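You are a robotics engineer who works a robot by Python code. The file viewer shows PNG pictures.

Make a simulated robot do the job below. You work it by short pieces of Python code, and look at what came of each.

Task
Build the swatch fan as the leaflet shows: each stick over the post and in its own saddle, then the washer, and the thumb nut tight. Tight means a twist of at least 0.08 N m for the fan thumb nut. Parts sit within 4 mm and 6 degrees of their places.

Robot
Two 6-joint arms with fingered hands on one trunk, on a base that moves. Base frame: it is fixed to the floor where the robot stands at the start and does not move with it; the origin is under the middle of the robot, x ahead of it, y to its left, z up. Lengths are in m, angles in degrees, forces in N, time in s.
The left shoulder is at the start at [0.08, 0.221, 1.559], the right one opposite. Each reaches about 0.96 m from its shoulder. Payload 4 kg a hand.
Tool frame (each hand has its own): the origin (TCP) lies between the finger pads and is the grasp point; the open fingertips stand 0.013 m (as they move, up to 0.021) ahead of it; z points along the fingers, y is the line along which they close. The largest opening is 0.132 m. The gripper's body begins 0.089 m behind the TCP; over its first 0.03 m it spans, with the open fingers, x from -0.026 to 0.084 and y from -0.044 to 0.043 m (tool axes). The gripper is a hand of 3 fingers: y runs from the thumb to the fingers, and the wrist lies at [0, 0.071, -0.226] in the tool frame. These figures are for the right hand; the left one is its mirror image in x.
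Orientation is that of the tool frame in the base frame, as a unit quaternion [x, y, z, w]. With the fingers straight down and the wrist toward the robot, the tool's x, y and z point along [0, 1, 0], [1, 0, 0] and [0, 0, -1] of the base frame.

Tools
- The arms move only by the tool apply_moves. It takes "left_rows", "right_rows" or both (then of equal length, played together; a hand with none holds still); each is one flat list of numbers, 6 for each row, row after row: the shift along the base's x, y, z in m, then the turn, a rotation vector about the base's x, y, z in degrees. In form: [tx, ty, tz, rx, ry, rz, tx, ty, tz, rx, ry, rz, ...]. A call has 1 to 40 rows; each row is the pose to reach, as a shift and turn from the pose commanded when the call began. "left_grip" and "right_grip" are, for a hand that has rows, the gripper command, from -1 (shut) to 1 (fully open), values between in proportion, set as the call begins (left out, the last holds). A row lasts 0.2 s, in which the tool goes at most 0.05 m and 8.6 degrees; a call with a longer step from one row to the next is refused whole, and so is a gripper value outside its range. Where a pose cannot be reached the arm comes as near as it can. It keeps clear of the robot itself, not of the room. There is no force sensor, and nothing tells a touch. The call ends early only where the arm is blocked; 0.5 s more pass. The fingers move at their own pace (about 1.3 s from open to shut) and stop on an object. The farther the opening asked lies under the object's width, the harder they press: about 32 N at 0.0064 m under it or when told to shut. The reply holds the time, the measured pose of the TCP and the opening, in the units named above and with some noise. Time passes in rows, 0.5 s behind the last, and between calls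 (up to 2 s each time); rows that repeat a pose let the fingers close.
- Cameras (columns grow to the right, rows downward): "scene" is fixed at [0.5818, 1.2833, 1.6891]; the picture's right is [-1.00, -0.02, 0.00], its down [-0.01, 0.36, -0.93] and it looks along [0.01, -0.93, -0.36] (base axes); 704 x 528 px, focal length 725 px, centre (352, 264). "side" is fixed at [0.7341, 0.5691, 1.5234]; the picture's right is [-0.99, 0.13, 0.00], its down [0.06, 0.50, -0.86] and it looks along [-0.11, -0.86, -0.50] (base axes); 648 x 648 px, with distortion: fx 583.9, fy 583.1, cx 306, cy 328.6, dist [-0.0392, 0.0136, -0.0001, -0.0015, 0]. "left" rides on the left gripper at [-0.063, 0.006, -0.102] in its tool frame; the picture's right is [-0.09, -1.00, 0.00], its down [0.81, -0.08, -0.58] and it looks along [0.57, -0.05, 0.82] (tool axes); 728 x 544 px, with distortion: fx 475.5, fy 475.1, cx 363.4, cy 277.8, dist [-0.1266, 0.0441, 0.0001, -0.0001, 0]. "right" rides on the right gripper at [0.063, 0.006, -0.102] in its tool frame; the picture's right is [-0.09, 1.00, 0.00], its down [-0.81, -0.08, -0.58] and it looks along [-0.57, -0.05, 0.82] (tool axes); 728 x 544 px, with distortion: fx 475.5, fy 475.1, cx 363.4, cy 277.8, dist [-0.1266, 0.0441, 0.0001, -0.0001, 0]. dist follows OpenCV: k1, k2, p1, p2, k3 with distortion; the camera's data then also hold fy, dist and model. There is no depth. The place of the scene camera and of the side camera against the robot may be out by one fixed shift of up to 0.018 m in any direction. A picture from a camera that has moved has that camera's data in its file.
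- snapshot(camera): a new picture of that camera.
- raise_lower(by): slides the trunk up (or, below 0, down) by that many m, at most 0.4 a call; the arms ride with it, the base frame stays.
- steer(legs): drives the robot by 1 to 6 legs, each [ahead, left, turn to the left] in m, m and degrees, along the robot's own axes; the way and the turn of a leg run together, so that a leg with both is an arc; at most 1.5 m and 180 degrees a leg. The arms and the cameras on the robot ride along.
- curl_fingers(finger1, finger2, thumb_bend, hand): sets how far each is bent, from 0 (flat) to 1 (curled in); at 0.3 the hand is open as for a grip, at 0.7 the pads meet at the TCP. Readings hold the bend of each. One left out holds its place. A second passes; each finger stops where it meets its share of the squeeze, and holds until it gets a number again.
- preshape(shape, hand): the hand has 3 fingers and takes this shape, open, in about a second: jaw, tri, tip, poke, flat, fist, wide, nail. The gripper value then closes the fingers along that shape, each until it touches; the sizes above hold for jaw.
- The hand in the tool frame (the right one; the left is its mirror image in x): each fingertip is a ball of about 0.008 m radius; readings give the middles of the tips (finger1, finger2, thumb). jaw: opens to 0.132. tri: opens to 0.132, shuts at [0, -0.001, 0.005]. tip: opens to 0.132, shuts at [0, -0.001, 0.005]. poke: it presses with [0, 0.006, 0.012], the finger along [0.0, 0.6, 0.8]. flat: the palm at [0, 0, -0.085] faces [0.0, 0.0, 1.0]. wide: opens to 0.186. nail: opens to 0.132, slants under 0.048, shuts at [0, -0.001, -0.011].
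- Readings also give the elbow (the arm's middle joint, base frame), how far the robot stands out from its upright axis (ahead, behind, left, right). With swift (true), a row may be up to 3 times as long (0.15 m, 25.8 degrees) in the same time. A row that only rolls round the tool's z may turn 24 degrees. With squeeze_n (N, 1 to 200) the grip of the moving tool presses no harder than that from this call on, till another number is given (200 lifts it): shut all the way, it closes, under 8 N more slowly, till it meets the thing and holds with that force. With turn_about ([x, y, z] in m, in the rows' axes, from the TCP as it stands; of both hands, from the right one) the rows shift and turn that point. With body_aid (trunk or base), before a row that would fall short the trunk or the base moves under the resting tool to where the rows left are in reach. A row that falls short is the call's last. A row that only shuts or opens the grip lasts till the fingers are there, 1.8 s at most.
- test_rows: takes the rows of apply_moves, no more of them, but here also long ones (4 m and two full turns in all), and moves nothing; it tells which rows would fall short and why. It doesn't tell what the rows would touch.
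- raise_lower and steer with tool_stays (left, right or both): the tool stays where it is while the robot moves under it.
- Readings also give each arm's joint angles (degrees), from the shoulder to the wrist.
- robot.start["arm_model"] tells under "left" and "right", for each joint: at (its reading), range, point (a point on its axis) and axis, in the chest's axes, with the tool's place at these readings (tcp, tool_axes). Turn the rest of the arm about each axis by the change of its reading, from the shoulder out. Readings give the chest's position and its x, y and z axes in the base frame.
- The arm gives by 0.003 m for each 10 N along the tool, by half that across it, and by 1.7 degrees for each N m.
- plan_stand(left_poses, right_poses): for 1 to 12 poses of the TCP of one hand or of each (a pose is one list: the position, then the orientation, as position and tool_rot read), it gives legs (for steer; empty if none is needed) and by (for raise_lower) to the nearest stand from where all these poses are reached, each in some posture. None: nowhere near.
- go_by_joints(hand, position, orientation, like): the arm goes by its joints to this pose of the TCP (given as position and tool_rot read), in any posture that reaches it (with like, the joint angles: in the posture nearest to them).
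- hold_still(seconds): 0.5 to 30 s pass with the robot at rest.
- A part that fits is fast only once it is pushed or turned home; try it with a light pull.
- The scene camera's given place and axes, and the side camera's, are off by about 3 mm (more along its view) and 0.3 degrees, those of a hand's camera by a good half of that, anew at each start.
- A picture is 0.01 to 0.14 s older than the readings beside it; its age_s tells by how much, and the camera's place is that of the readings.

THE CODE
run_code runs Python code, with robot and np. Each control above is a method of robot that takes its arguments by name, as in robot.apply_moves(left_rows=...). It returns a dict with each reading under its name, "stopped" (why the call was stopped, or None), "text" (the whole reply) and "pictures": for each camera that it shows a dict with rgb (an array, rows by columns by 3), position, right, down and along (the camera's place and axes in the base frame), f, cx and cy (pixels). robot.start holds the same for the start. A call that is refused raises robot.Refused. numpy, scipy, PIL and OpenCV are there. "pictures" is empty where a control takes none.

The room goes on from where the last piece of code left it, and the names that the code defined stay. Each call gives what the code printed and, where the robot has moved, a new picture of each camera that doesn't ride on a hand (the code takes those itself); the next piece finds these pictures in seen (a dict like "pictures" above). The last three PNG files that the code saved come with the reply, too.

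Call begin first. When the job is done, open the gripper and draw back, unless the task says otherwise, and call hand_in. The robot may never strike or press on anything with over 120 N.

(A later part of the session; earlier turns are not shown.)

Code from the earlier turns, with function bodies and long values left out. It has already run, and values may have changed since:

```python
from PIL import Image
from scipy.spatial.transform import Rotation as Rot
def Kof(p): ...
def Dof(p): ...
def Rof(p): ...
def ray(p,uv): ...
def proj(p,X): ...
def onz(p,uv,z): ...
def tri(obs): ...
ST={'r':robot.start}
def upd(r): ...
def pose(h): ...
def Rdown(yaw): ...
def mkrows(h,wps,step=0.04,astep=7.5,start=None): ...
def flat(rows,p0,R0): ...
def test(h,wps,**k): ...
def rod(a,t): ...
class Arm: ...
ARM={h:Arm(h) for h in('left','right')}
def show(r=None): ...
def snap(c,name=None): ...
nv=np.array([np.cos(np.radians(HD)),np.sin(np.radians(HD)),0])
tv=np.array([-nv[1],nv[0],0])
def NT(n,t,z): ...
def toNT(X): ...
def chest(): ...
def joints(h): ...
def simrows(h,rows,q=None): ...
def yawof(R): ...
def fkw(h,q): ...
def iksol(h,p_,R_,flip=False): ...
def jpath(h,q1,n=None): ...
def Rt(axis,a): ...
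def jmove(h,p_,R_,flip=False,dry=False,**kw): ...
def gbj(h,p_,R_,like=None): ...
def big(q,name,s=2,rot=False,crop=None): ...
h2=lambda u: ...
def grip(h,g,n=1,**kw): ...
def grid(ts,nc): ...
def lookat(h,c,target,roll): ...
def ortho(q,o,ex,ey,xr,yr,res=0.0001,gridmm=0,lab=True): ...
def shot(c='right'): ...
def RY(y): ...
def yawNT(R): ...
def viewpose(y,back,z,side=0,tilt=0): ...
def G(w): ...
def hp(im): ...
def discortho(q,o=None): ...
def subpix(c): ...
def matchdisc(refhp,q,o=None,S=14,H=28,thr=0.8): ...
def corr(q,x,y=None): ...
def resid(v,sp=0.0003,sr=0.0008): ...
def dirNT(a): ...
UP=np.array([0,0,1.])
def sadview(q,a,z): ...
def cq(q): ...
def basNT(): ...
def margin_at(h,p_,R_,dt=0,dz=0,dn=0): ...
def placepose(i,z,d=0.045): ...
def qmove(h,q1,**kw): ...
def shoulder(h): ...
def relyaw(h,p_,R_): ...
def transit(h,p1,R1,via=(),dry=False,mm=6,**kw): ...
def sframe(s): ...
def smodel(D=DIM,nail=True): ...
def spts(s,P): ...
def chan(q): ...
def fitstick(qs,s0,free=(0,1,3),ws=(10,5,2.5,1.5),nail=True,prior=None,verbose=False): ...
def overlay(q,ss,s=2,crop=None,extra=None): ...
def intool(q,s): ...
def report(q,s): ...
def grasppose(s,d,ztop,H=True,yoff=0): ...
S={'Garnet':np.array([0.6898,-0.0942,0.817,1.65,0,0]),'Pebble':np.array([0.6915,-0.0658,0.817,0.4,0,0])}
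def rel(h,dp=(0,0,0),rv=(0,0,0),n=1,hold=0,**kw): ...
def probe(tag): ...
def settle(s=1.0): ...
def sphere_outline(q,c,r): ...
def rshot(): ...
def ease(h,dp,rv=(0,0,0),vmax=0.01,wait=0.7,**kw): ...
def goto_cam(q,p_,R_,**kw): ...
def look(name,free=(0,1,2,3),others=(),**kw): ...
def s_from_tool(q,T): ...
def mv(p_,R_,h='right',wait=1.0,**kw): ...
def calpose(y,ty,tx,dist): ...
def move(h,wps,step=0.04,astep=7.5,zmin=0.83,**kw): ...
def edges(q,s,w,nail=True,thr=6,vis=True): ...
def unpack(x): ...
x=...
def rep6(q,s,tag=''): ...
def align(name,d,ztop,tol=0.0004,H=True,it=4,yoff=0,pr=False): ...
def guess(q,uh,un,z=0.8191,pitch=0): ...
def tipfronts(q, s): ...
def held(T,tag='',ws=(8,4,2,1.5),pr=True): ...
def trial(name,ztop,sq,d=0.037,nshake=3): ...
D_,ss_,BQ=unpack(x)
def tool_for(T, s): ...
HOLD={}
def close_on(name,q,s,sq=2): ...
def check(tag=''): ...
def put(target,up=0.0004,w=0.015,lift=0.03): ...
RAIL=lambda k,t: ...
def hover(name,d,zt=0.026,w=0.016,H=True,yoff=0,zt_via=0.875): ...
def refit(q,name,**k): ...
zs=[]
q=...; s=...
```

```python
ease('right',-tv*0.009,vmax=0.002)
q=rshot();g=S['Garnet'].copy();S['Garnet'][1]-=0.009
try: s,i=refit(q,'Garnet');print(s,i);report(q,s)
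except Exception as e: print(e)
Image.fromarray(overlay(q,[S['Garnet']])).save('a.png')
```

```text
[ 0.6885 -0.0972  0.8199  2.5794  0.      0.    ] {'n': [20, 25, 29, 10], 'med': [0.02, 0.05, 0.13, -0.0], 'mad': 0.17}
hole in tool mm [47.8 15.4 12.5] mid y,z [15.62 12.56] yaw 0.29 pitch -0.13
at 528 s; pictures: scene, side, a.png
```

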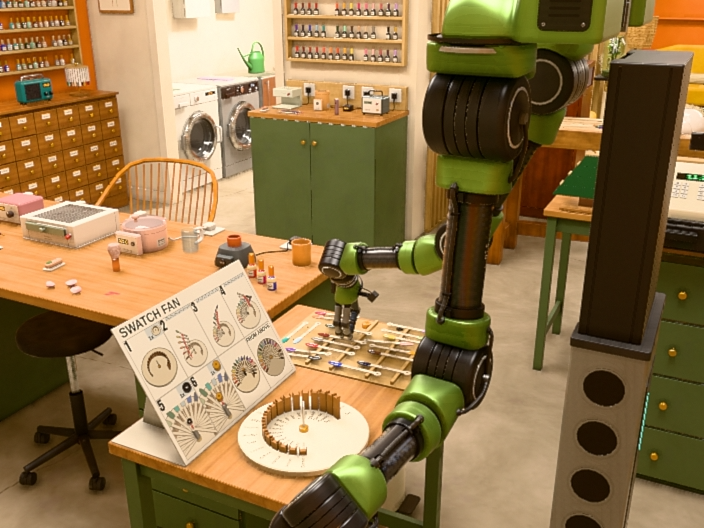

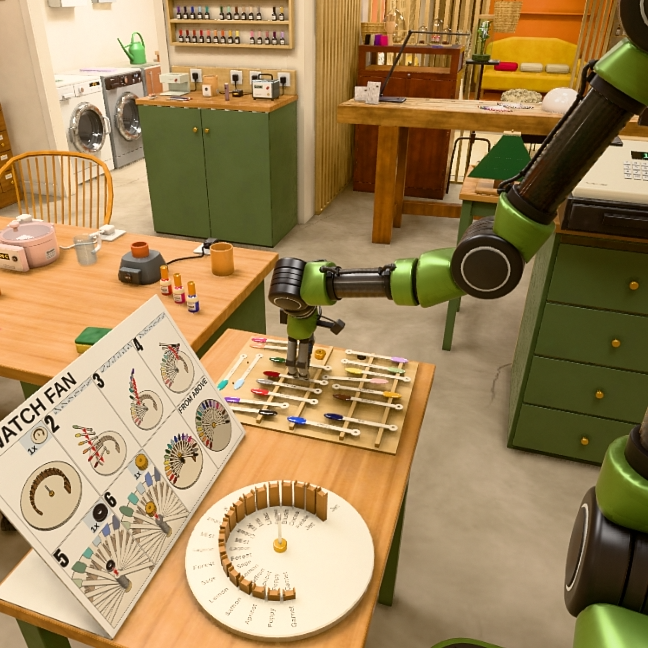

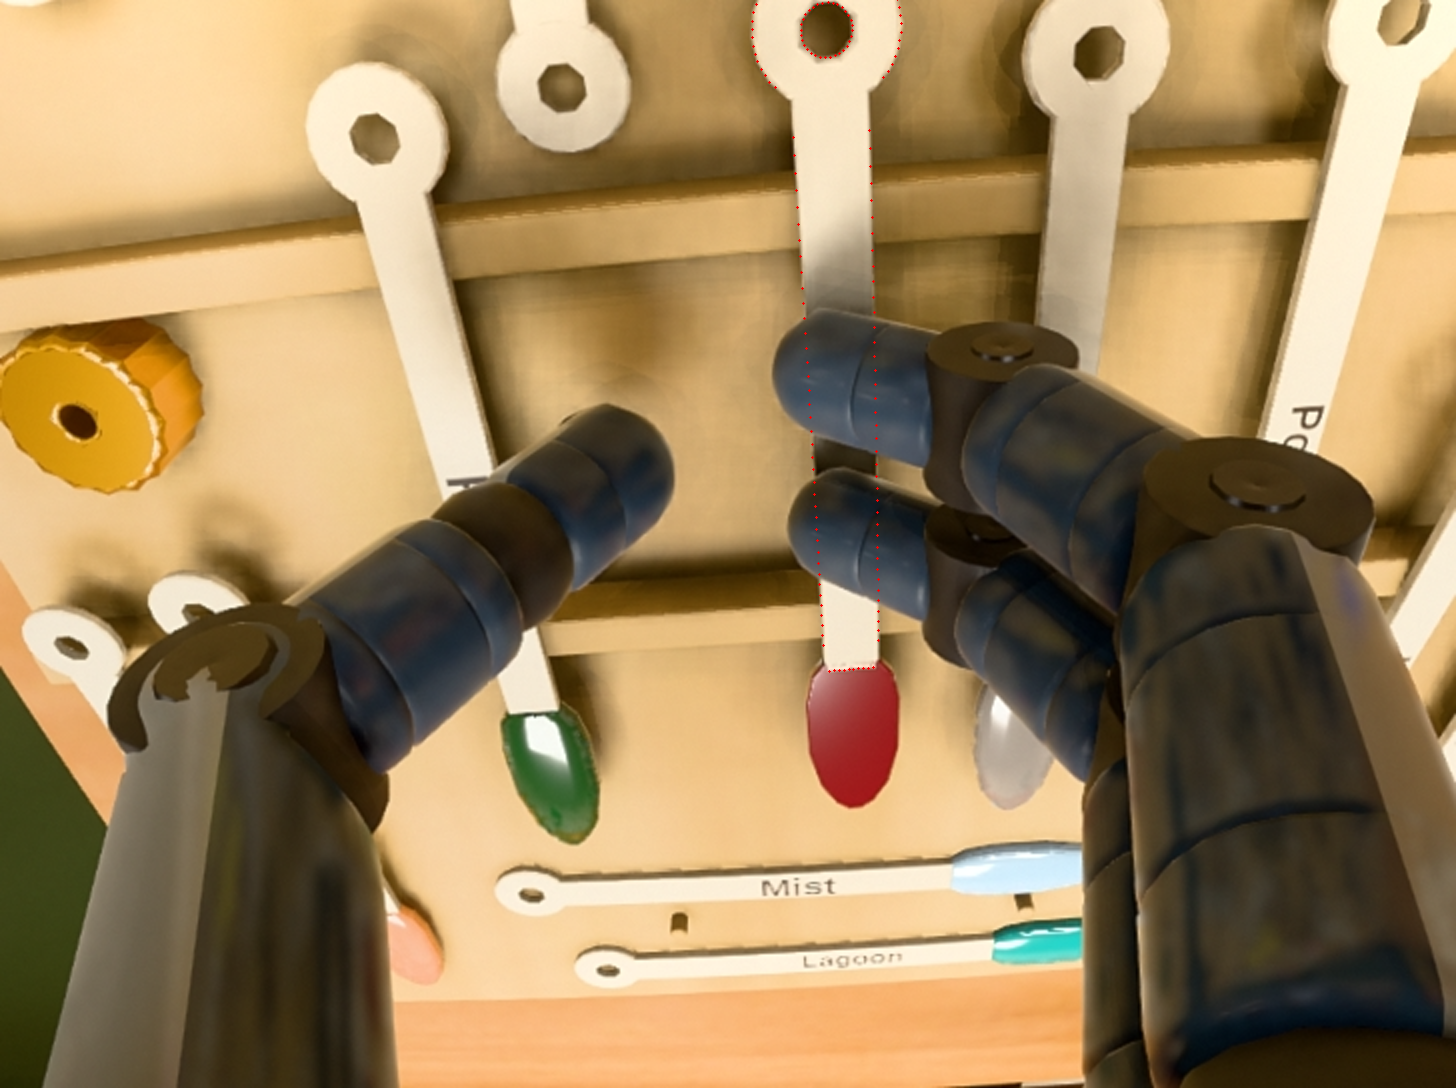

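```python
ease('right',-tv*0.012+nv*0.0125,vmax=0.002)
ease('right',(0,0,0.012))
S['Garnet'][:2]+=[0.0125,-0.012];q=rshot();s,i=refit(q,'Garnet');print(s,i)
print(chest()[0],toNT(shoulder('left')),toNT(shoulder('right')),joints('left'))
def frame(x,z):
    x=np.array(x)/np.linalg.norm(x);z=np.array(z)-x*(np.array(z)@x);z/=np.linalg.norm(z);return Rot.from_matrix(np.array([x,np.cross(z,x),z]).T)
def allsols(h,p_,R_,dz=0):
    c,C=chest();c=c+UP*dz;return ARM[h].sols(C.T@(np.array(p_)-c),C.T@R_.as_matrix())
def mg(h,q): return min(ARM[h].margin(q),q[3]-10)
res=[]
for az in (-40,-20,0,20):
  for tr in (20,35,45):
    for (n0,t0) in ((0.55,0.115),(0.60,0.12)):
      for dz in (0,0.07):
        ex=dirNT(az);lat=dirNT(az+90);H0=NT(n0,t0,0.88)
        zR=-UP*np.cos(np.radians(tr))+lat*np.sin(np.radians(tr));zL=-UP*np.sin(np.radians(tr))-lat*np.cos(np.radians(tr))
        pL=H0+ex*0.08
        a=[mg('right',q) for q in allsols('right',H0+ex*0.034,frame(-ex,zR),dz)[:1]]
        b=[mg('right',q) for q in allsols('right',pL+ex*0.046,frame(ex,zR),dz)[:1]]
        L=[[round(mg('left',q)) for q in allsols('left',pL,frame(sg*ex,zL),dz)] for sg in(1,-1)]
        print(az,tr,n0,dz,np.round(a),np.round(b),L)
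```

```text
[ 0.7001 -0.1102  0.8464 -2.0563  0.      0.    ] {'n': [0, 11, 3, 0], 'med': [None, 0.1, 0.03, None], 'mad': 0.19}
[0.2558 0.1188 1.511 ] [0.2538 0.442  1.5107] [0.2531 0.0003 1.5117] [ 85.1   0.2   0.   91.9  40.1 -80.2  99.9]
-40 20 0.55 0 [6.] [50.] [[], []]
-40 20 0.55 0.07 [17.] [56.] [[], []]
-40 20 0.6 0 [6.] [52.] [[], []]
-40 20 0.6 0.07 [18.] [58.] [[], []]
-40 35 0.55 0 [21.] [46.] [[37, -1], []]
-40 35 0.55 0.07 [32.] [48.] [[], []]
-40 35 0.6 0 [20.] [49.] [[12, 0], []]
-40 35 0.6 0.07 [32.] [51.] [[], []]
-40 45 0.55 0 [31.] [40.] [[34, -11], []]
-40 45 0.55 0.07 [43.] [39.] [[17, -10], []]
-40 45 0.6 0 [30.] [44.] [[30, -11], []]
-40 45 0.6 0.07 [42.] [41.] [[], []]
-20 20 0.55 0 [10.] [36.] [[42, 15], []]
-20 20 0.55 0.07 [22.] [43.] [[], []]
-20 20 0.6 0 [11.] [39.] [[23, 17], []]
-20 20 0.6 0.07 [23.] [45.] [[], []]
-20 35 0.55 0 [22.] [32.] [[36, -1], []]
-20 35 0.55 0.07 [33.] [35.] [[31, 1], []]
-20 35 0.6 0 [21.] [34.] [[40, -1], []]
-20 35 0.6 0.07 [33.] [34.] [[], []]
-20 45 0.55 0 [28.] [27.] [[32, -11], [27, 27]]
-20 45 0.55 0.07 [40.] [28.] [[38, -11], []]
-20 45 0.6 0 [28.] [30.] [[36, -11], []]
-20 45 0.6 0.07 [40.] [] [[16, -10], []]
0 20 0.55 0 [16.] [25.] [[47, 14], []]
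0 20 0.55 0.07 [27.] [32.] [[38, 19], []]
0 20 0.6 0 [17.] [27.] [[48, 15], []]
0 20 0.6 0.07 [29.] [31.] [[18, 18], []]
0 35 0.55 0 [23.] [20.] [[38, -2], [36, 36]]
0 35 0.55 0.07 [35.] [25.] [[49, -1], []]
0 35 0.6 0 [23.] [23.] [[39, -2], [22, 23]]
0 35 0.6 0.07 [36.] [] [[36, 0], []]
0 45 0.55 0 [26.] [16.] [[31, -12], [43, 43]]
0 45 0.55 0.07 [38.] [] [[44, -12], [22, 22]]
0 45 0.6 0 [27.] [18.] [[33, -12], [40, 40]]
0 45 0.6 0.07 [39.] [] [[39, -11], []]
20 20 0.55 0 [22.] [15.] [[56, 10], [36, 32]]
20 20 0.55 0.07 [33.] [24.] [[54, 14], []]
20 20 0.6 0 [23.] [18.] [[55, 11], [21, 21]]
20 20 0.6 0.07 [35.] [] [[45, 16], []]
20 35 0.55 0 [25.] [10.] [[41, -5], [51, 49]]
20 35 0.55 0.07 [37.] [] [[53, -5], [30, 30]]
20 35 0.6 0 [25.] [9.] [[41, -5], [49, 49]]
20 35 0.6 0.07 [38.] [] [[52, -4], []]
20 45 0.55 0 [25.] [8.] [[30, -13], [61, 61]]
20 45 0.55 0.07 [37.] [] [[43, -13], [45, 45]]
20 45 0.6 0 [26.] [] [[32, -13], [59, 59]]
20 45 0.6 0.07 [39.] [] [[45, -12], [34, 34]]
at 534 s; pictures: scene, side
```

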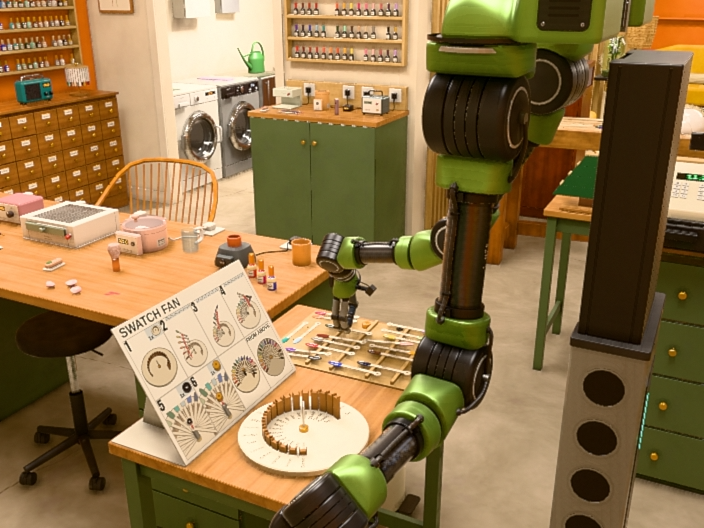

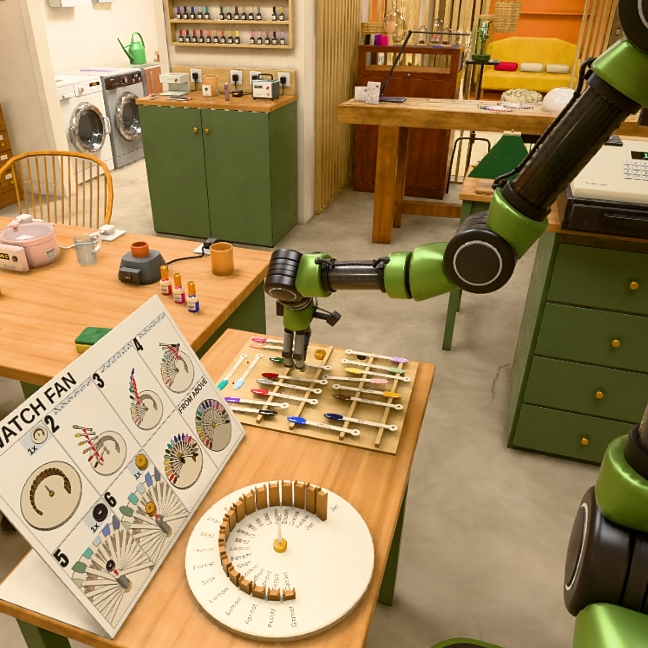

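```python
big(q,'a.png')
def refit(q,name,free=(0,1,2,3)):
    s,i=fitstick(q,S[name],free=(0,1,3),ws=(12,6));s,i=fitstick(q,s,free=free,ws=(4,2,1.5))
    if not(i['mad']<0.45 and i['n'][1]>15 and i['n'][2]>20 and abs(s[2]-S[name][2])<0.004):
        big(q,'err.png');raise RuntimeError('refit bad %s %s'%(s,i))
    S[name]=s;return s,i
az=0;tr=45;ex=dirNT(az);lat=dirNT(az+90);H0=NT(0.55,0.115,0.88)
zR=-UP*np.cos(np.radians(tr))+lat*np.sin(np.radians(tr));zL=-UP*np.sin(np.radians(tr))-lat*np.cos(np.radians(tr));pL=H0+ex*0.08
c,C=chest()
for sg in(1,-1):
    R0=frame(sg*ex,zL);print('start x',sg,'y',toNT(R0.as_matrix()[:,1]))
    for q0 in allsols('left',pL,R0):
        for dr in(1,-1):
            rows=[(pL,Rt(zL,dr*a)*R0) for a in range(0,181,6)];w,qs=simrows('left',rows,q0)
            print('  ',np.round(q0),dr,round(w),np.round(qs[-1]),'hole dir at 90',toNT(Rt(zL,dr*90).apply(-ex)))
```

```text
start x 1 y [-0.     -0.7071  0.7071]
   [-30.   9.   0.  78.   4. -84. -60.] 1 -118 [ -17.    7.    0.   62.   91.  -72. -290.] hole dir at 90 [ 0.      0.7071 -0.7071]
   [-30.   9.   0.  78.   4. -84. -60.] -1 10 [-17.   7.   0.  62.  91. -72.  70.] hole dir at 90 [ 0.     -0.7071  0.7071]
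   [ -30.    9.    0.   78. -176.   84.  120.] 1 -20 [ -17.    7.    0.   62.  -89.   72. -110.] hole dir at 90 [ 0.      0.7071 -0.7071]
   [ -30.    9.    0.   78. -176.   84.  120.] -1 -78 [-17.   7.   0.  62. -89.  72. 250.] hole dir at 90 [ 0.     -0.7071  0.7071]
start x -1 y [ 0.      0.7071 -0.7071]
   [-17.   7.   0.  62.  91. -72.  70.] 1 10 [-30.   9.   0.  78.   4. -84. -60.] hole dir at 90 [ 0.      0.7071 -0.7071]
   [-17.   7.   0.  62.  91. -72.  70.] -1 -128 [-30.   9.   0.  78.   4. -84. 300.] hole dir at 90 [ 0.     -0.7071  0.7071]
   [ -17.    7.    0.   62.  -89.   72. -110.] 1 -68 [ -30.    9.    0.   78. -176.   84. -240.] hole dir at 90 [ 0.      0.7071 -0.7071]
   [ -17.    7.    0.   62.  -89.   72. -110.] -1 -20 [ -30.    9.    0.   78. -176.   84.  120.] hole dir at 90 [ 0.     -0.7071  0.7071]
at 534 s; pictures: a.png
```

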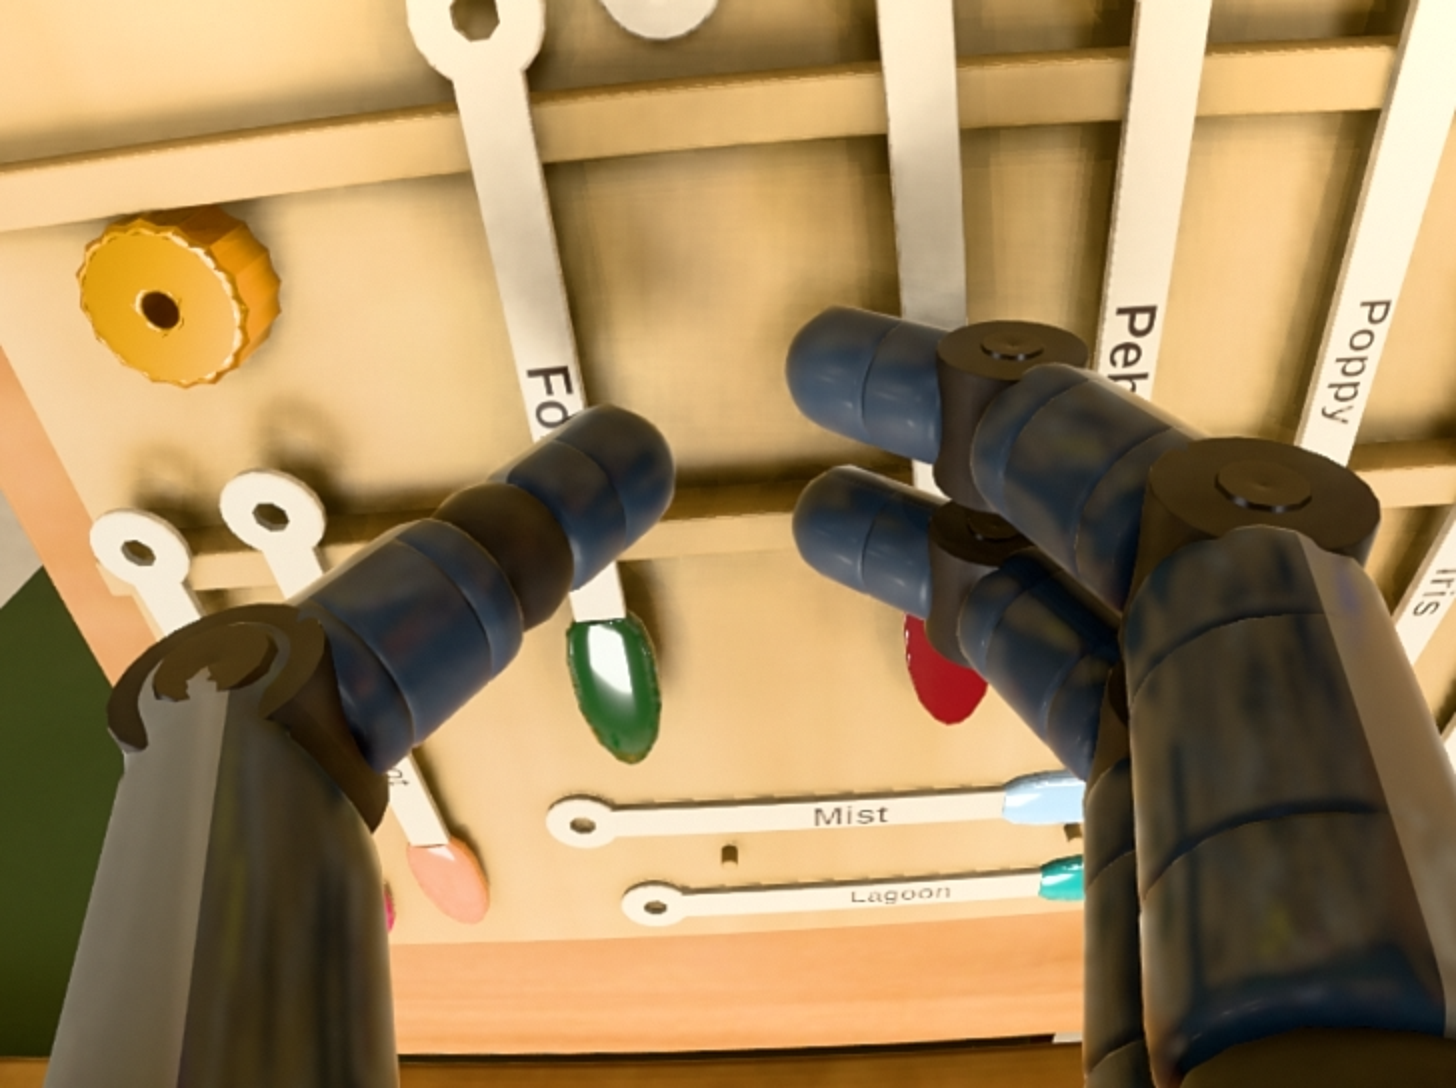

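```python
S['Garnet']=np.array([0.689,-0.099,0.8191,2.4,0,0])
def drag(name,d,dn,dt,daz=0,H=True,zc=0.0110,w=0.016):
    hover(name,d,zt=0.024,yoff=0.016,H=H,w=w)
    q=rshot();s,i=refit(q,name);assert i['n'][3]>3
    goto_cam(q,*grasppose(s,d,0.016,H,yoff=0.016));q=rshot();s,i=refit(q,name)
    goto_cam(q,*grasppose(s,d,zc,H,yoff=0.016));q=rshot();s,i=refit(q,name);print('pressed',(intool(q,s)[0]*1000).round(1),s)
    T=intool(q,s);t=s.copy();t[0]+=dn;t[1]+=dt;t[3]+=daz
    p1,R1=tool_for(T,t);goto_cam(q,p1,R1,vmax=0.003)
    ease('right',(0,0,0.012),wait=0.3)
    S[name]=t;hover(name,0.036,zt=0.035,H=H,w=w);q=rshot();s,i=refit(q,name);print('wanted',t[:4],'got',s[:4]);return q
hover('Garnet',0.040,zt=0.03);q=rshot();print(refit(q,'Garnet'))
s=S['Garnet'];q=drag('Garnet',0.046,0.700-s[0],-0.108-s[1])
Image.fromarray(overlay(q,[S['Garnet']])).save('a.png')
```

```text
(array([ 0.6899, -0.0995,  0.8204,  6.4767,  0.    ,  0.    ]), {'n': [31, 32, 78, 0], 'med': [-0.12, 0.22, 0.18, None], 'mad': 0.18})
pressed [46.  16.  12.6] [ 0.6906 -0.0992  0.8202  6.5886  0.      0.    ]
Traceback (most recent call last):
  File "code70", line 13, in <module>
    s=S['Garnet'];q=drag('Garnet',0.046,0.700-s[0],-0.108-s[1])
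                    ~~~~^^^^^^^^^^^^^^^^^^^^^^^^^^^^^^^^^^^^^^^
  File "code70", line 10, in drag
    ease('right',(0,0,0.012),wait=0.3)
    ~~~~^^^^^^^^^^^^^^^^^^^^^^^^^^^^^^
  File "code44", line 13, in ease
    if wait: settle(wait)
             ~~~~~~^^^^^^
  File "code43", line 2, in settle
    def settle(s=1.0): return upd(robot.hold_still(seconds=s))
                                  ~~~~~~~~~~~~~~~~^^^^^^^^^^^
Refused: 0.3 is not a number from 0.5 to 30
at 546 s; pictures: scene, side
```

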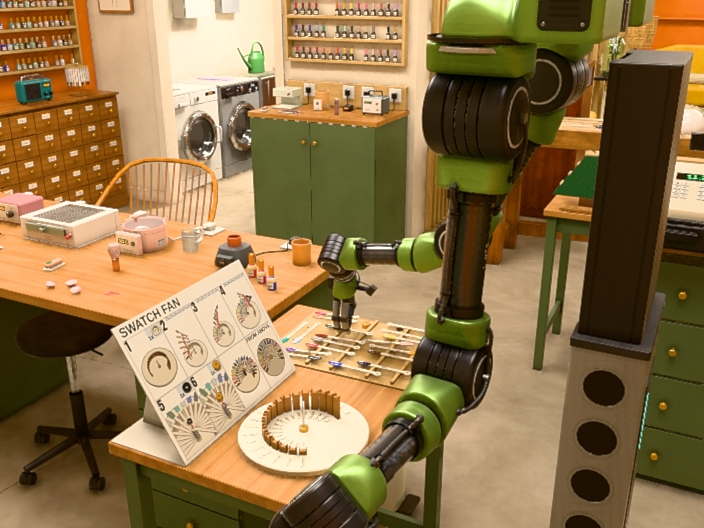

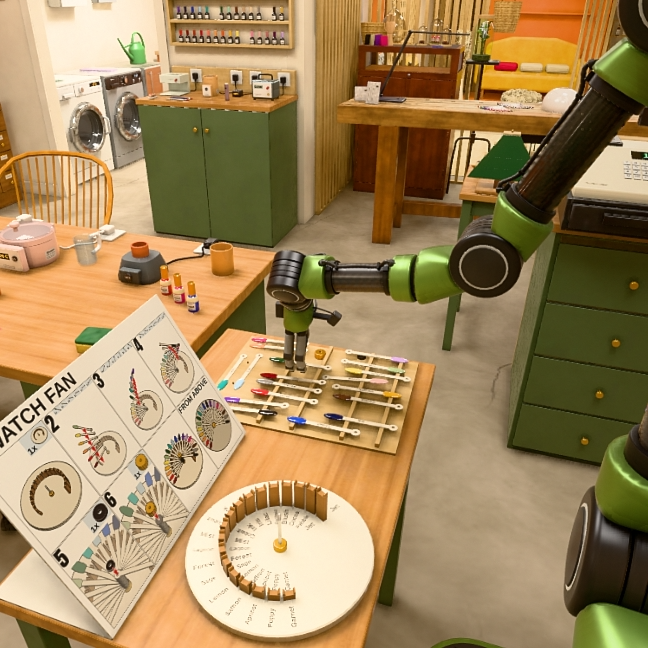

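```python
def settle(s=1.0): return upd(robot.hold_still(seconds=max(0.5,s)))
S['Garnet'][:2]=[0.700,-0.108]
hover('Garnet',0.035,zt=0.026);q=rshot();print(refit(q,'Garnet'))
Image.fromarray(overlay(q,[S['Garnet']])).save('a.png')
```

```text
Traceback (most recent call last):
  File "code71", line 4, in <module>
    hover('Garnet',0.035,zt=0.026);q=rshot();print(refit(q,'Garnet'))
                                                   ~~~~~^^^^^^^^^^^^
  File "code69", line 6, in refit
    big(q,'err.png');raise RuntimeError('refit bad %s %s'%(s,i))
                     ^^^^^^^^^^^^^^^^^^^^^^^^^^^^^^^^^^^^^^^^^^^
RuntimeError: refit bad [ 0.7007 -0.105   0.8194  4.41    0.      0.    ] {'n': [2, 5, 2, 1], 'med': [-0.57, -0.11, 0.01, 0.03], 'mad': 0.28}
at 548 s; pictures: scene, side, err.png
```

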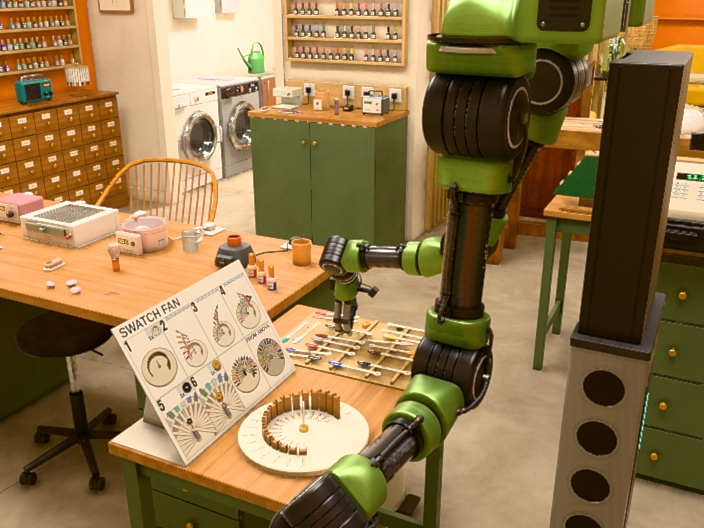

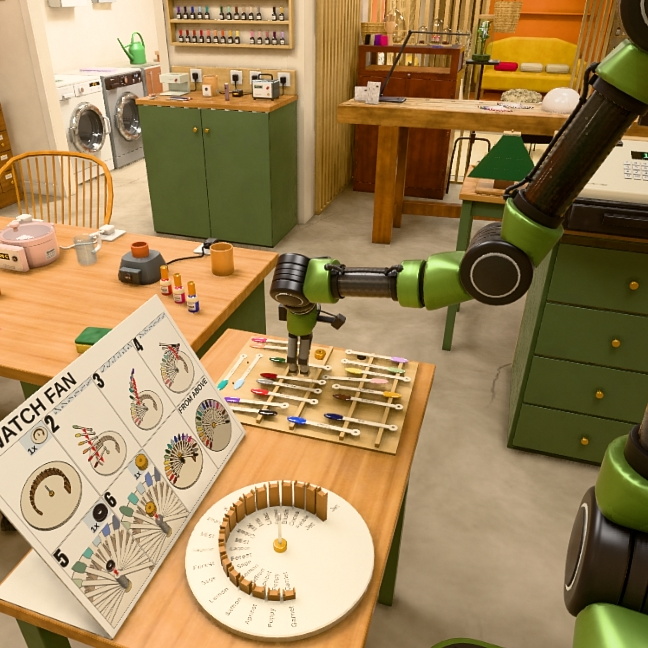

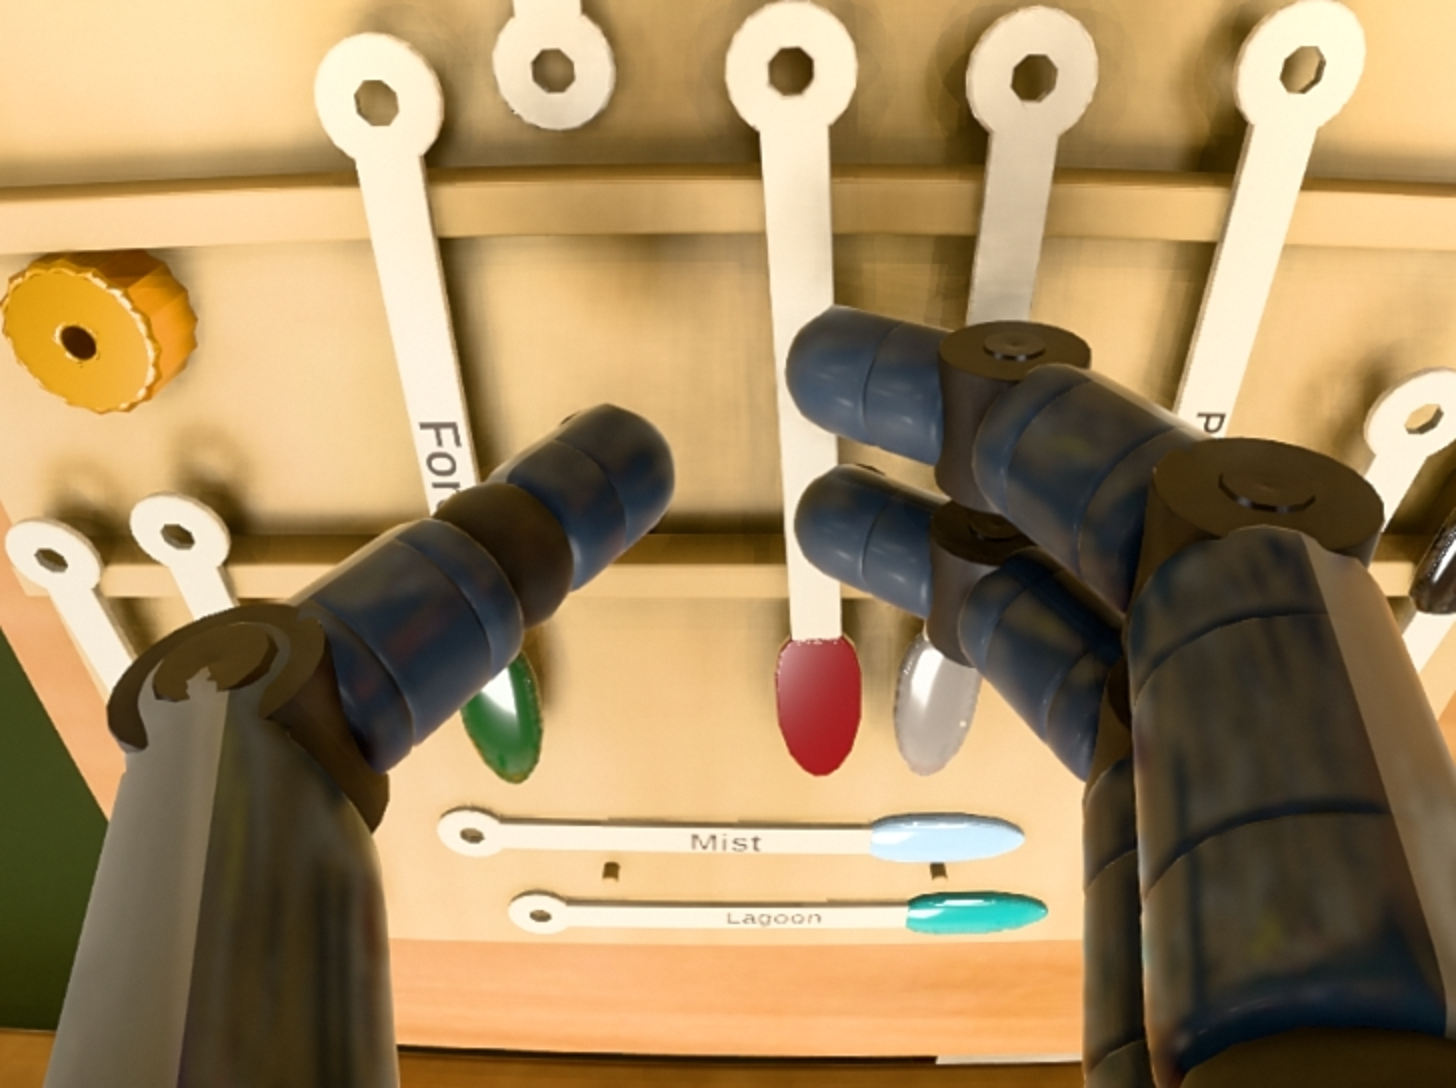

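```python
def findstick(q,name,rng=0.014):
    # coarse search about the last known pose
    s0=S[name].copy();best=None
    for dn in np.arange(-rng,rng+1e-9,0.0035):
        for dt in np.arange(-rng,rng+1e-9,0.0035):
            for da in(-6,0,6):
                s=s0.copy();s[0]+=dn;s[1]+=dt;s[3]+=da;e,nn,ok,K=edges(q,s,7)
                sc=ok[K==0].sum()+2*ok[K==1].sum()+0.5*ok[K==2].sum()-300*np.hypot(dn,dt)
                if best is None or sc>best[0]: best=(sc,s)
    S[name]=best[1];return refit(q,name)
print(findstick(q,'Garnet'))
def cagepush(name,d,dist,daz=0,yoff=0.0,H=True,zt=0.0095,w=0.015,dv=0.044):
    # dip the open pinch beside the stick and shove it sideways by dist along the table's t
    hover(name,min(d,dv) if H else d,zt=0.02,H=H,w=w);q=rshot();s,i=refit(q,name);assert i['n'][3]>3
    goto_cam(q,*grasppose(s,min(d,dv) if H else d,0.016,H,yoff));q=rshot();s,i=refit(q,name)
    p0,R0=grasppose(s,d,0.016,H,yoff);goto_cam(q,p0,R0,wait=0)
    ease('right',R0.apply([0,0,0.016-zt]))
    y=R0.as_matrix()[:,1];sg=np.sign(y@tv*dist);free=0.0045+sg*yoff
    ease('right',tv*(dist+np.sign(dist)*free),rv=(0,0,daz),vmax=0.003,wait=0)
    ease('right',-tv*np.sign(dist)*0.002,wait=0)
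    ease('right',(0,0,0.014),wait=0)
    t=s.copy();t[1]+=dist-np.sin(np.radians(daz))*d;t[3]+=daz;S[name]=t
    hover(name,0.040,zt=0.028,H=H,w=w);q=rshot();s,i=findstick(q,name,0.007);print('wanted',t[:4],'got',s[:4]);return q
q=cagepush('Garnet',0.060,-0.014,daz=-4,yoff=0.003)
Image.fromarray(overlay(q,[S['Garnet']])).save('a.png')
```

```text
(array([ 0.6927, -0.0975,  0.8195,  6.2042,  0.    ,  0.    ]), {'n': [31, 32, 57, 10], 'med': [-0.52, 0.37, 0.05, 0.29], 'mad': 0.25})
wanted [ 0.6932 -0.1075  0.8197  2.2752] got [ 0.693  -0.1047  0.8201  1.0735]
at 562 s; pictures: scene, side, a.png
```

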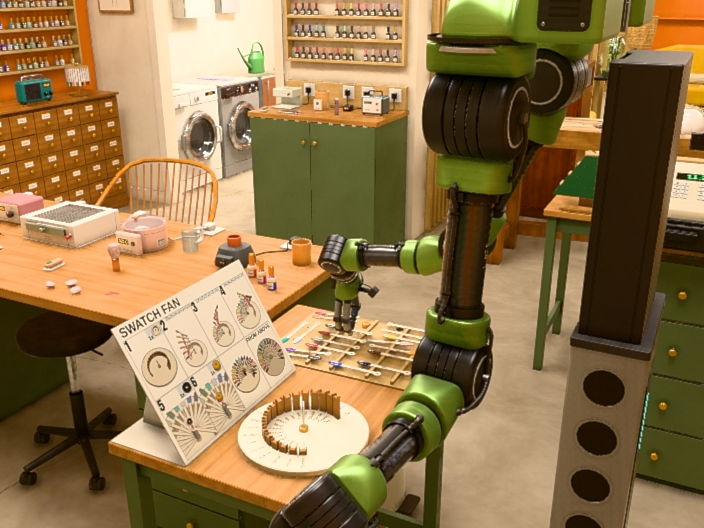

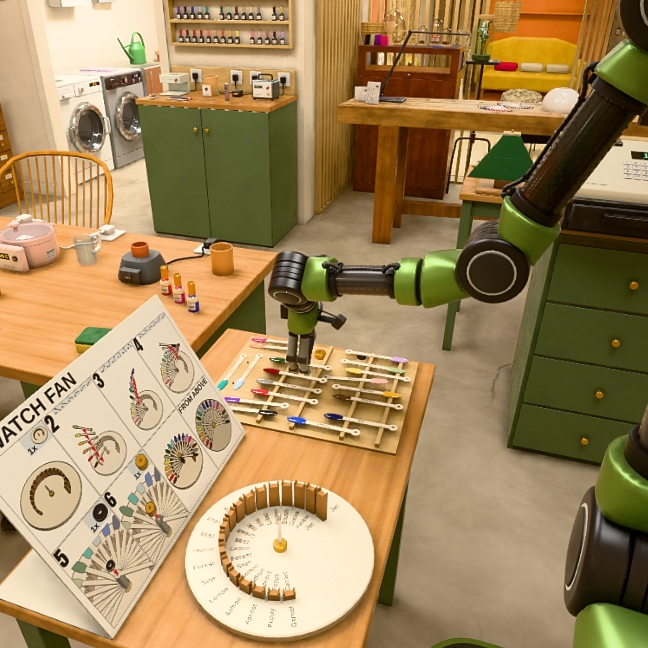

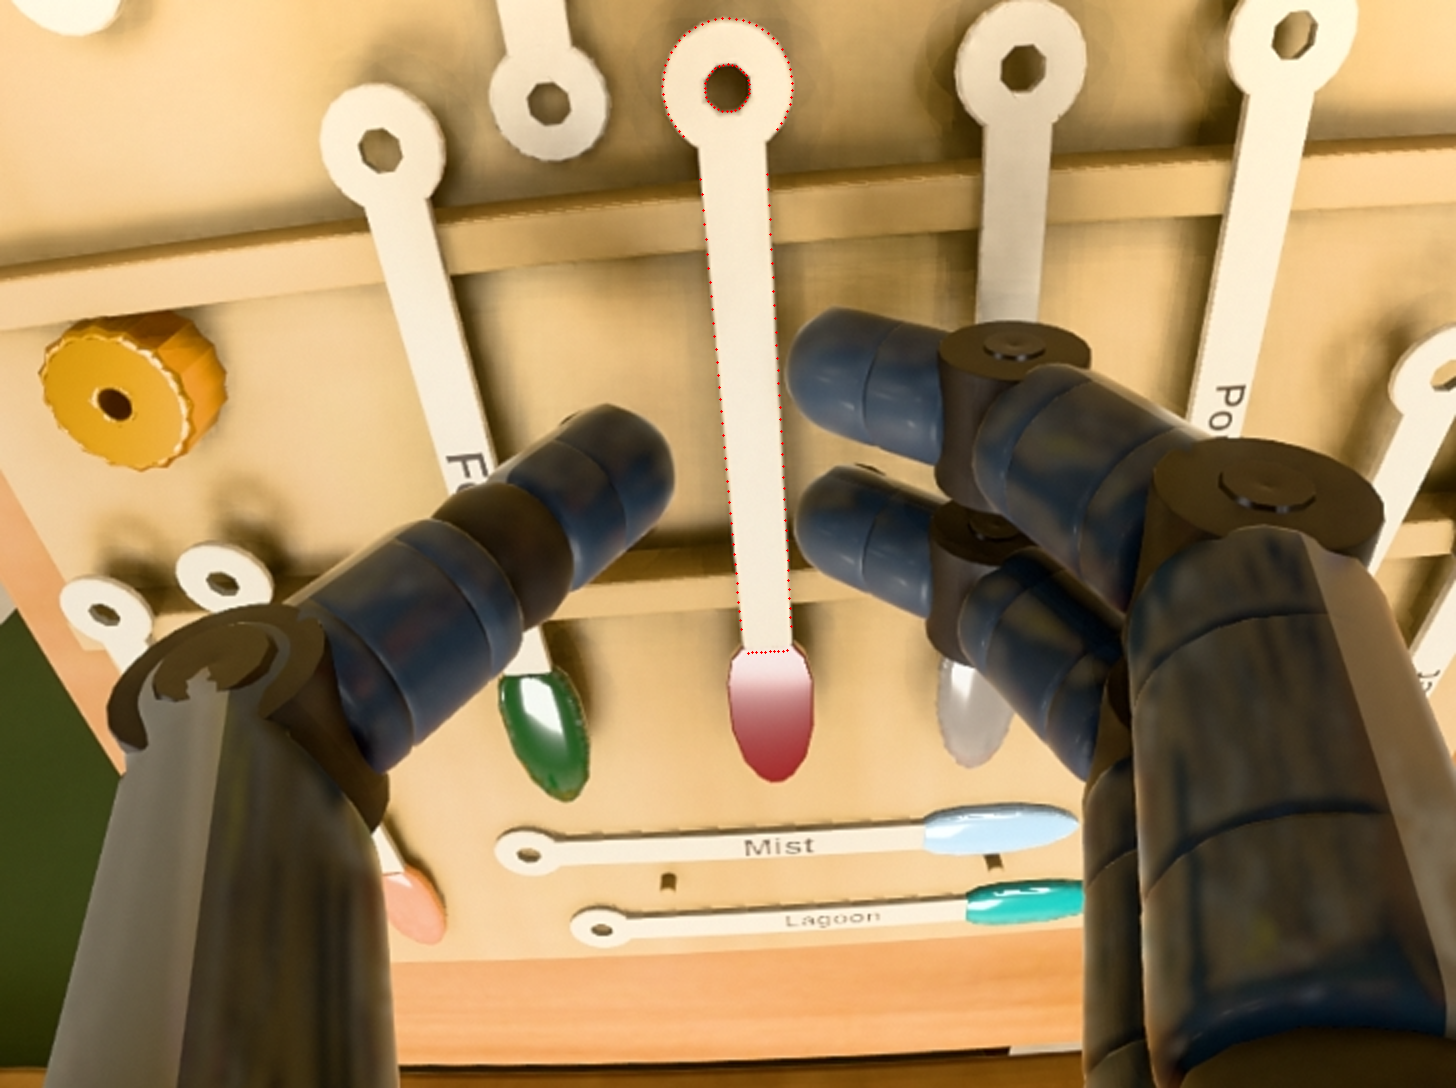

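```python
def pick(name,d,zt=0.0045,H=True,yoff=0,w=0.015,lift=0.02,sq=2):
    hover(name,d,zt=0.024,H=H,w=w);q=rshot();s,i=refit(q,name)
    goto_cam(q,*grasppose(s,d,0.0155,H,yoff));q=rshot();s,i=refit(q,name)
    goto_cam(q,*grasppose(s,d,zt+0.001,H,yoff))
    q,s=align(name,d,zt,tol=0.0007,H=H,yoff=yoff,it=3);print('aligned',s[:5],end=' ');report(q,s)
    HOLD['z']=s[2];q,s=close_on(name,q,s,sq)
    if lift:
        ease('right',(0,0,lift));q,s=check('lifted')
    return q,s
q,s=pick('Garnet',0.042,zt=0.0042,lift=0.006)
q=put([0.7015,-0.108,HOLD['z'],1.6,0,0],lift=0.02)
RL0=frame(ex,zL);preL=pL-zL*0.07+UP*0.04
qL=[q_ for q_ in allsols('left',preL,RL0)][0];print(qL)
for a,b in jpath('left',qL)[::3]: print(toNT(a),toNT(b.as_matrix()[:,2]))
```

```text
aligned [ 0.6925 -0.1046  0.8202  1.1773  0.    ] hole in tool mm [41.7  0.2  4.1] mid y,z [0.18 4.18] yaw -0.02 pitch -0.04
closed mad0.23 t 571.1 w 0.0062 hole [41.7  2.7  4. ] mid [0.5 3.7] yaw -3.1 pitch 0.4 roll -3.3 [ 11.6  10.8 -12.2]
hole in tool mm [41.8  2.7  3.3] mid y,z [0.44 3.29] yaw -3.07 pitch -0.04
lifted mad0.21 t 572.8 w 0.0062 hole [41.7  2.7  4.1] mid [0.4 3.7] yaw -3.1 pitch 0.5 roll -1.8 [ 11.6  10.8 -12.2]
over   mad0.23 t 574.6 w 0.0063 hole [41.7  1.6  3.4] mid [0.2 4. ] yaw -2.0 pitch -0.8 roll -3.5 [ 11.6  10.8 -12.2]
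put Garnet [ 0.7017 -0.1079  0.82    2.4708  0.      0.    ] {'n': [32, 29, 78, 10], 'med': [-0.08, 0.11, 0.31, -0.01], 'mad': 0.23}
[ -23.9565    4.9333    0.       97.5527    4.5527 -100.5055  -65.0377]
[0.38   0.8476 0.8887] [ 0.0012  0.1089 -0.9941]
[0.4428 0.8462 0.8954] [ 0.0107  0.275  -0.9614]
[0.5136 0.8306 0.9056] [ 0.1128  0.4073 -0.9063]
[0.5876 0.7961 0.9179] [ 0.2811  0.4654 -0.8393]
[0.6574 0.7405 0.9306] [ 0.4737  0.426  -0.7708]
[0.7152 0.6648 0.9426] [ 0.6423  0.288  -0.7103]
[0.7542 0.5736 0.9528] [ 0.7432  0.0725 -0.6651]
[0.7695 0.4738 0.9606] [ 0.7468 -0.1818 -0.6397]
[0.7594 0.3738 0.9657] [ 0.6436 -0.4266 -0.6355]
[0.7255 0.2819 0.9684] [ 0.4459 -0.6145 -0.6508]
[0.6726 0.2051 0.9694] [ 0.186  -0.7079 -0.6813]
at 580 s; pictures: scene, side
```

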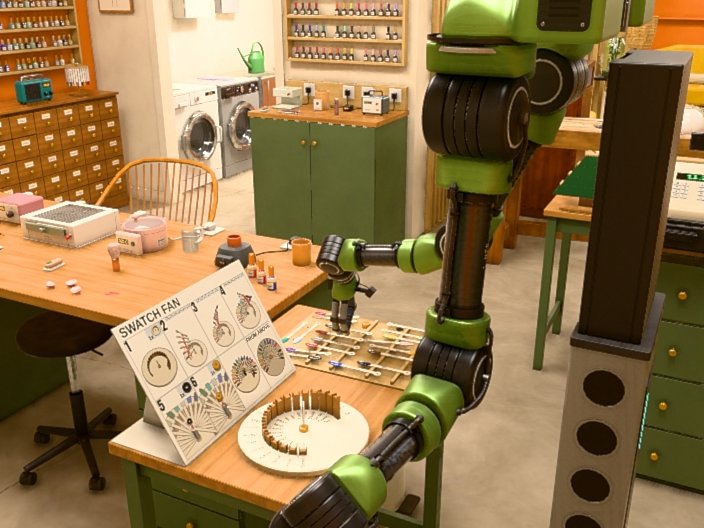

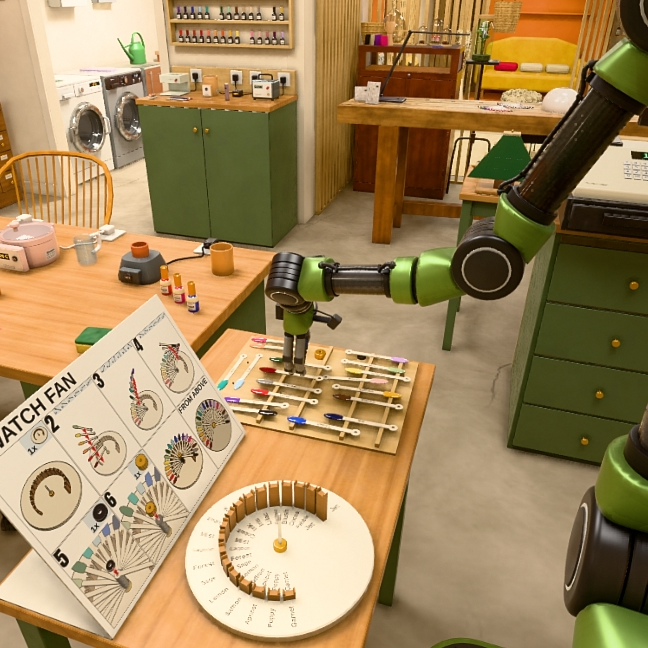

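```python
H0=NT(0.55,0.112,0.878);pL=H0+ex*0.083;preL=pL-zL*0.06
grip('left',G(0.024),n=3)
via=[NT(0.45,0.70,0.97),NT(0.55,0.40,0.99),NT(0.60,0.25,0.97)]
print(yawNT(RL0),transit('left',preL,RL0,via=via,dry=True))
transit('left',preL,RL0,via=via);settle()
print(joints('left'),toNT(pose('left')[0]))
big(shot('left'),'a.png')
```

```text
turn -279 tilt 48.0 margin -0.07524140832894943
-90.00000000000001 -0.07524140832894943
NOT MOVED margin -0.07524140832894943
[[  84.   -3.    0.   95.   41.  -80.   96.]
 [  84.   -5.    0.   98.   43.  -80.   91.]
 [  83.   -7.    0.  101.   43.  -83.   86.]
 [  82.   -8.    0.  104.   44.  -86.   81.]
 [  81.  -10.    0.  106.   44.  -90.   77.]
 [  80.  -12.    0.  109.   45.  -93.   72.]
 [  78.  -13.    0.  112.   45.  -96.   67.]
 [  77.  -15.    0.  114.   45.  -99.   62.]
 [  75.  -16.    0.  116.   45. -101.   57.]
 [  74.  -17.    0.  119.   44. -104.   51.]
 [  72.  -19.    0.  120.   44. -106.   46.]
 [  71.  -21.    0.  122.   43. -107.   39.]
 [  69.  -23.    0.  123.   42. -107.   31.]
 [  68.  -25.    0.  123.   41. -108.   24.]
 [  66.  -26.    0.  124.   40. -109.   18.]
 [  64.  -27.    0.  124.   39. -109.   11.]
 [  61.  -27.    0.  125.   38. -111.    7.]
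 [  58.  -27.    0.  125.   37. -113.    2.]
 [  55.  -27.    0.  125.   36. -114.   -2.]
 [  51.  -27.    0.  124.   35. -115.   -6.]
 [  48.  -26.    0.  124.   34. -115.  -11.]
 [  44.  -26.    0.  124.   34. -115.  -15.]
 [  41.  -26.    0.  123.   33. -114.  -19.]
 [  37.  -25.    0.  123.   32. -113.  -23.]
 [  33.  -25.    0.  122.   32. -112.  -27.]
 [  29.  -24.    0.  122.   31. -110.  -31.]
 [  25.  -24.    0.  121.   31. -108.  -35.]
 [  20.  -22.    0.  120.   30. -108.  -36.]
 [  15.  -21.    0.  119.   28. -107.  -37.]
 [  11.  -19.    0.  118.   26. -107.  -39.]
 [   6.  -17.    0.  116.   25. -106.  -40.]
 [   2.  -15.    0.  115.   23. -105.  -42.]
 [  -2.  -13.    0.  113.   21. -104.  -44.]
 [  -6.  -11.    0.  111.   19. -103.  -46.]
 [  -9.   -9.    0.  110.   17. -102.  -48.]
 [ -12.   -7.    0.  107.   15. -100.  -51.]
 [ -15.   -5.    0.  104.   13.  -97.  -54.]
 [ -18.   -3.    0.  101.   11.  -95.  -57.]
 [ -20.   -2.    0.   98.    9.  -92.  -60.]
 [ -22.    0.    0.   94.    7.  -89.  -63.]
 [ -24.    3.    0.   91.    6.  -86.  -66.]
 [ -25.    6.    0.   88.    4.  -92.  -65.]]
Traceback (most recent call last):
  File "code74", line 6, in <module>
    transit('left',preL,RL0,via=via);settle()
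    ~~~~~~~^^^^^^^^^^^^^^^^^^^^^^^^^
  File "code36", line 29, in transit
    return move(h,wps,step=0.048,astep=8.4,**kw)
  File "code51", line 8, in move
    return _move0(h,wps,step=step,astep=astep,**kw)
  File "code7", line 25, in move
    print('NOT MOVED margin',w);print(np.round(qs));raise RuntimeError('margin')
                                                    ^^^^^^^^^^^^^^^^^^^^^^^^^^^^
RuntimeError: margin
at 583 s; pictures: scene, side
```

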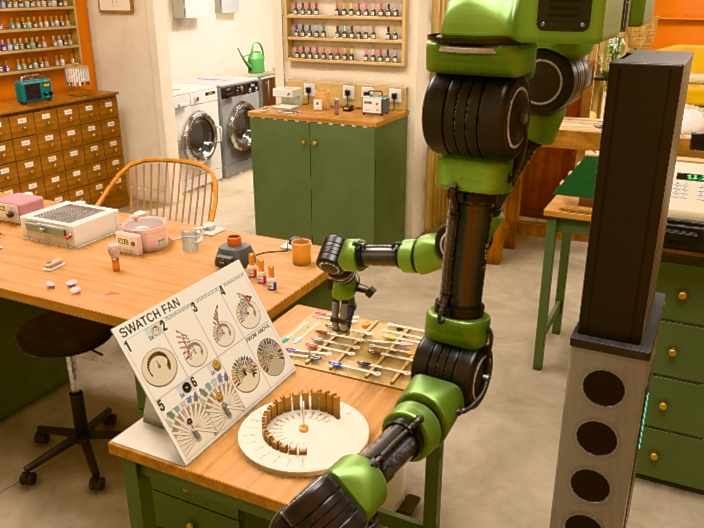

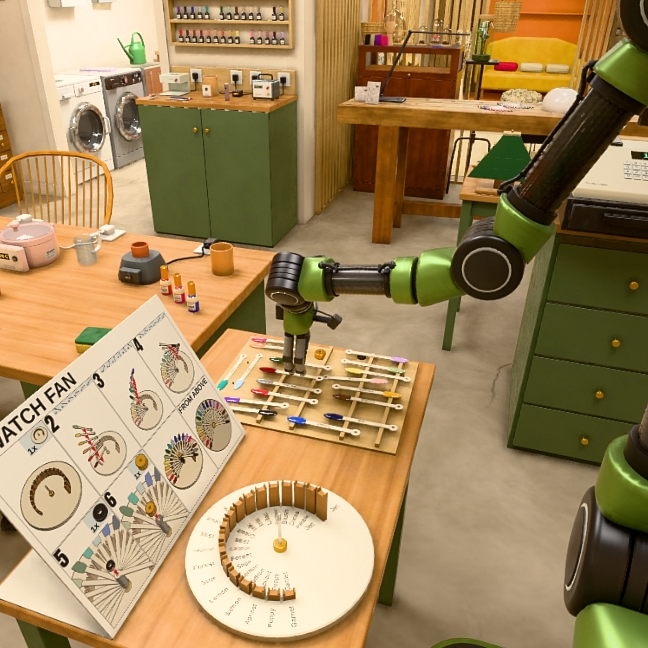

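```python
qL=allsols('left',pL-zL*0.08+UP*0.03,RL0)[0]
qm=np.array([30,-6,0,108,22,-96,17.]);print(toNT(fkw('left',qm)[0]),qL)
qmove('left',qm);print(toNT(pose('left')[0]))
print([np.round(toNT(a),3) for a,b in jpath('left',qL)[::3]])
qmove('left',qL);settle(0.5)
move('left',[(preL,RL0)]);settle()
print(joints('left'),toNT(pose('left')[0]))
big(shot('left'),'a.png')
```

```text
[0.6729 0.6133 0.9673] [-23.2706   5.0254   0.      96.6177   4.5647 -99.7186 -65.7849]
off by [-0.0018  0.0029 -0.0001] 0.15237071394297488
[0.6739 0.6124 0.9659]
[array([0.687, 0.591, 0.969]), array([0.719, 0.511, 0.972]), array([0.732, 0.425, 0.973]), array([0.723, 0.338, 0.972]), array([0.694, 0.257, 0.969]), array([0.65 , 0.188, 0.966])]
[-25.    5.    0.   89.9   4.3 -92.7 -64.8] [0.6321 0.1548 0.9206]
at 594 s; pictures: scene, side, a.png
```

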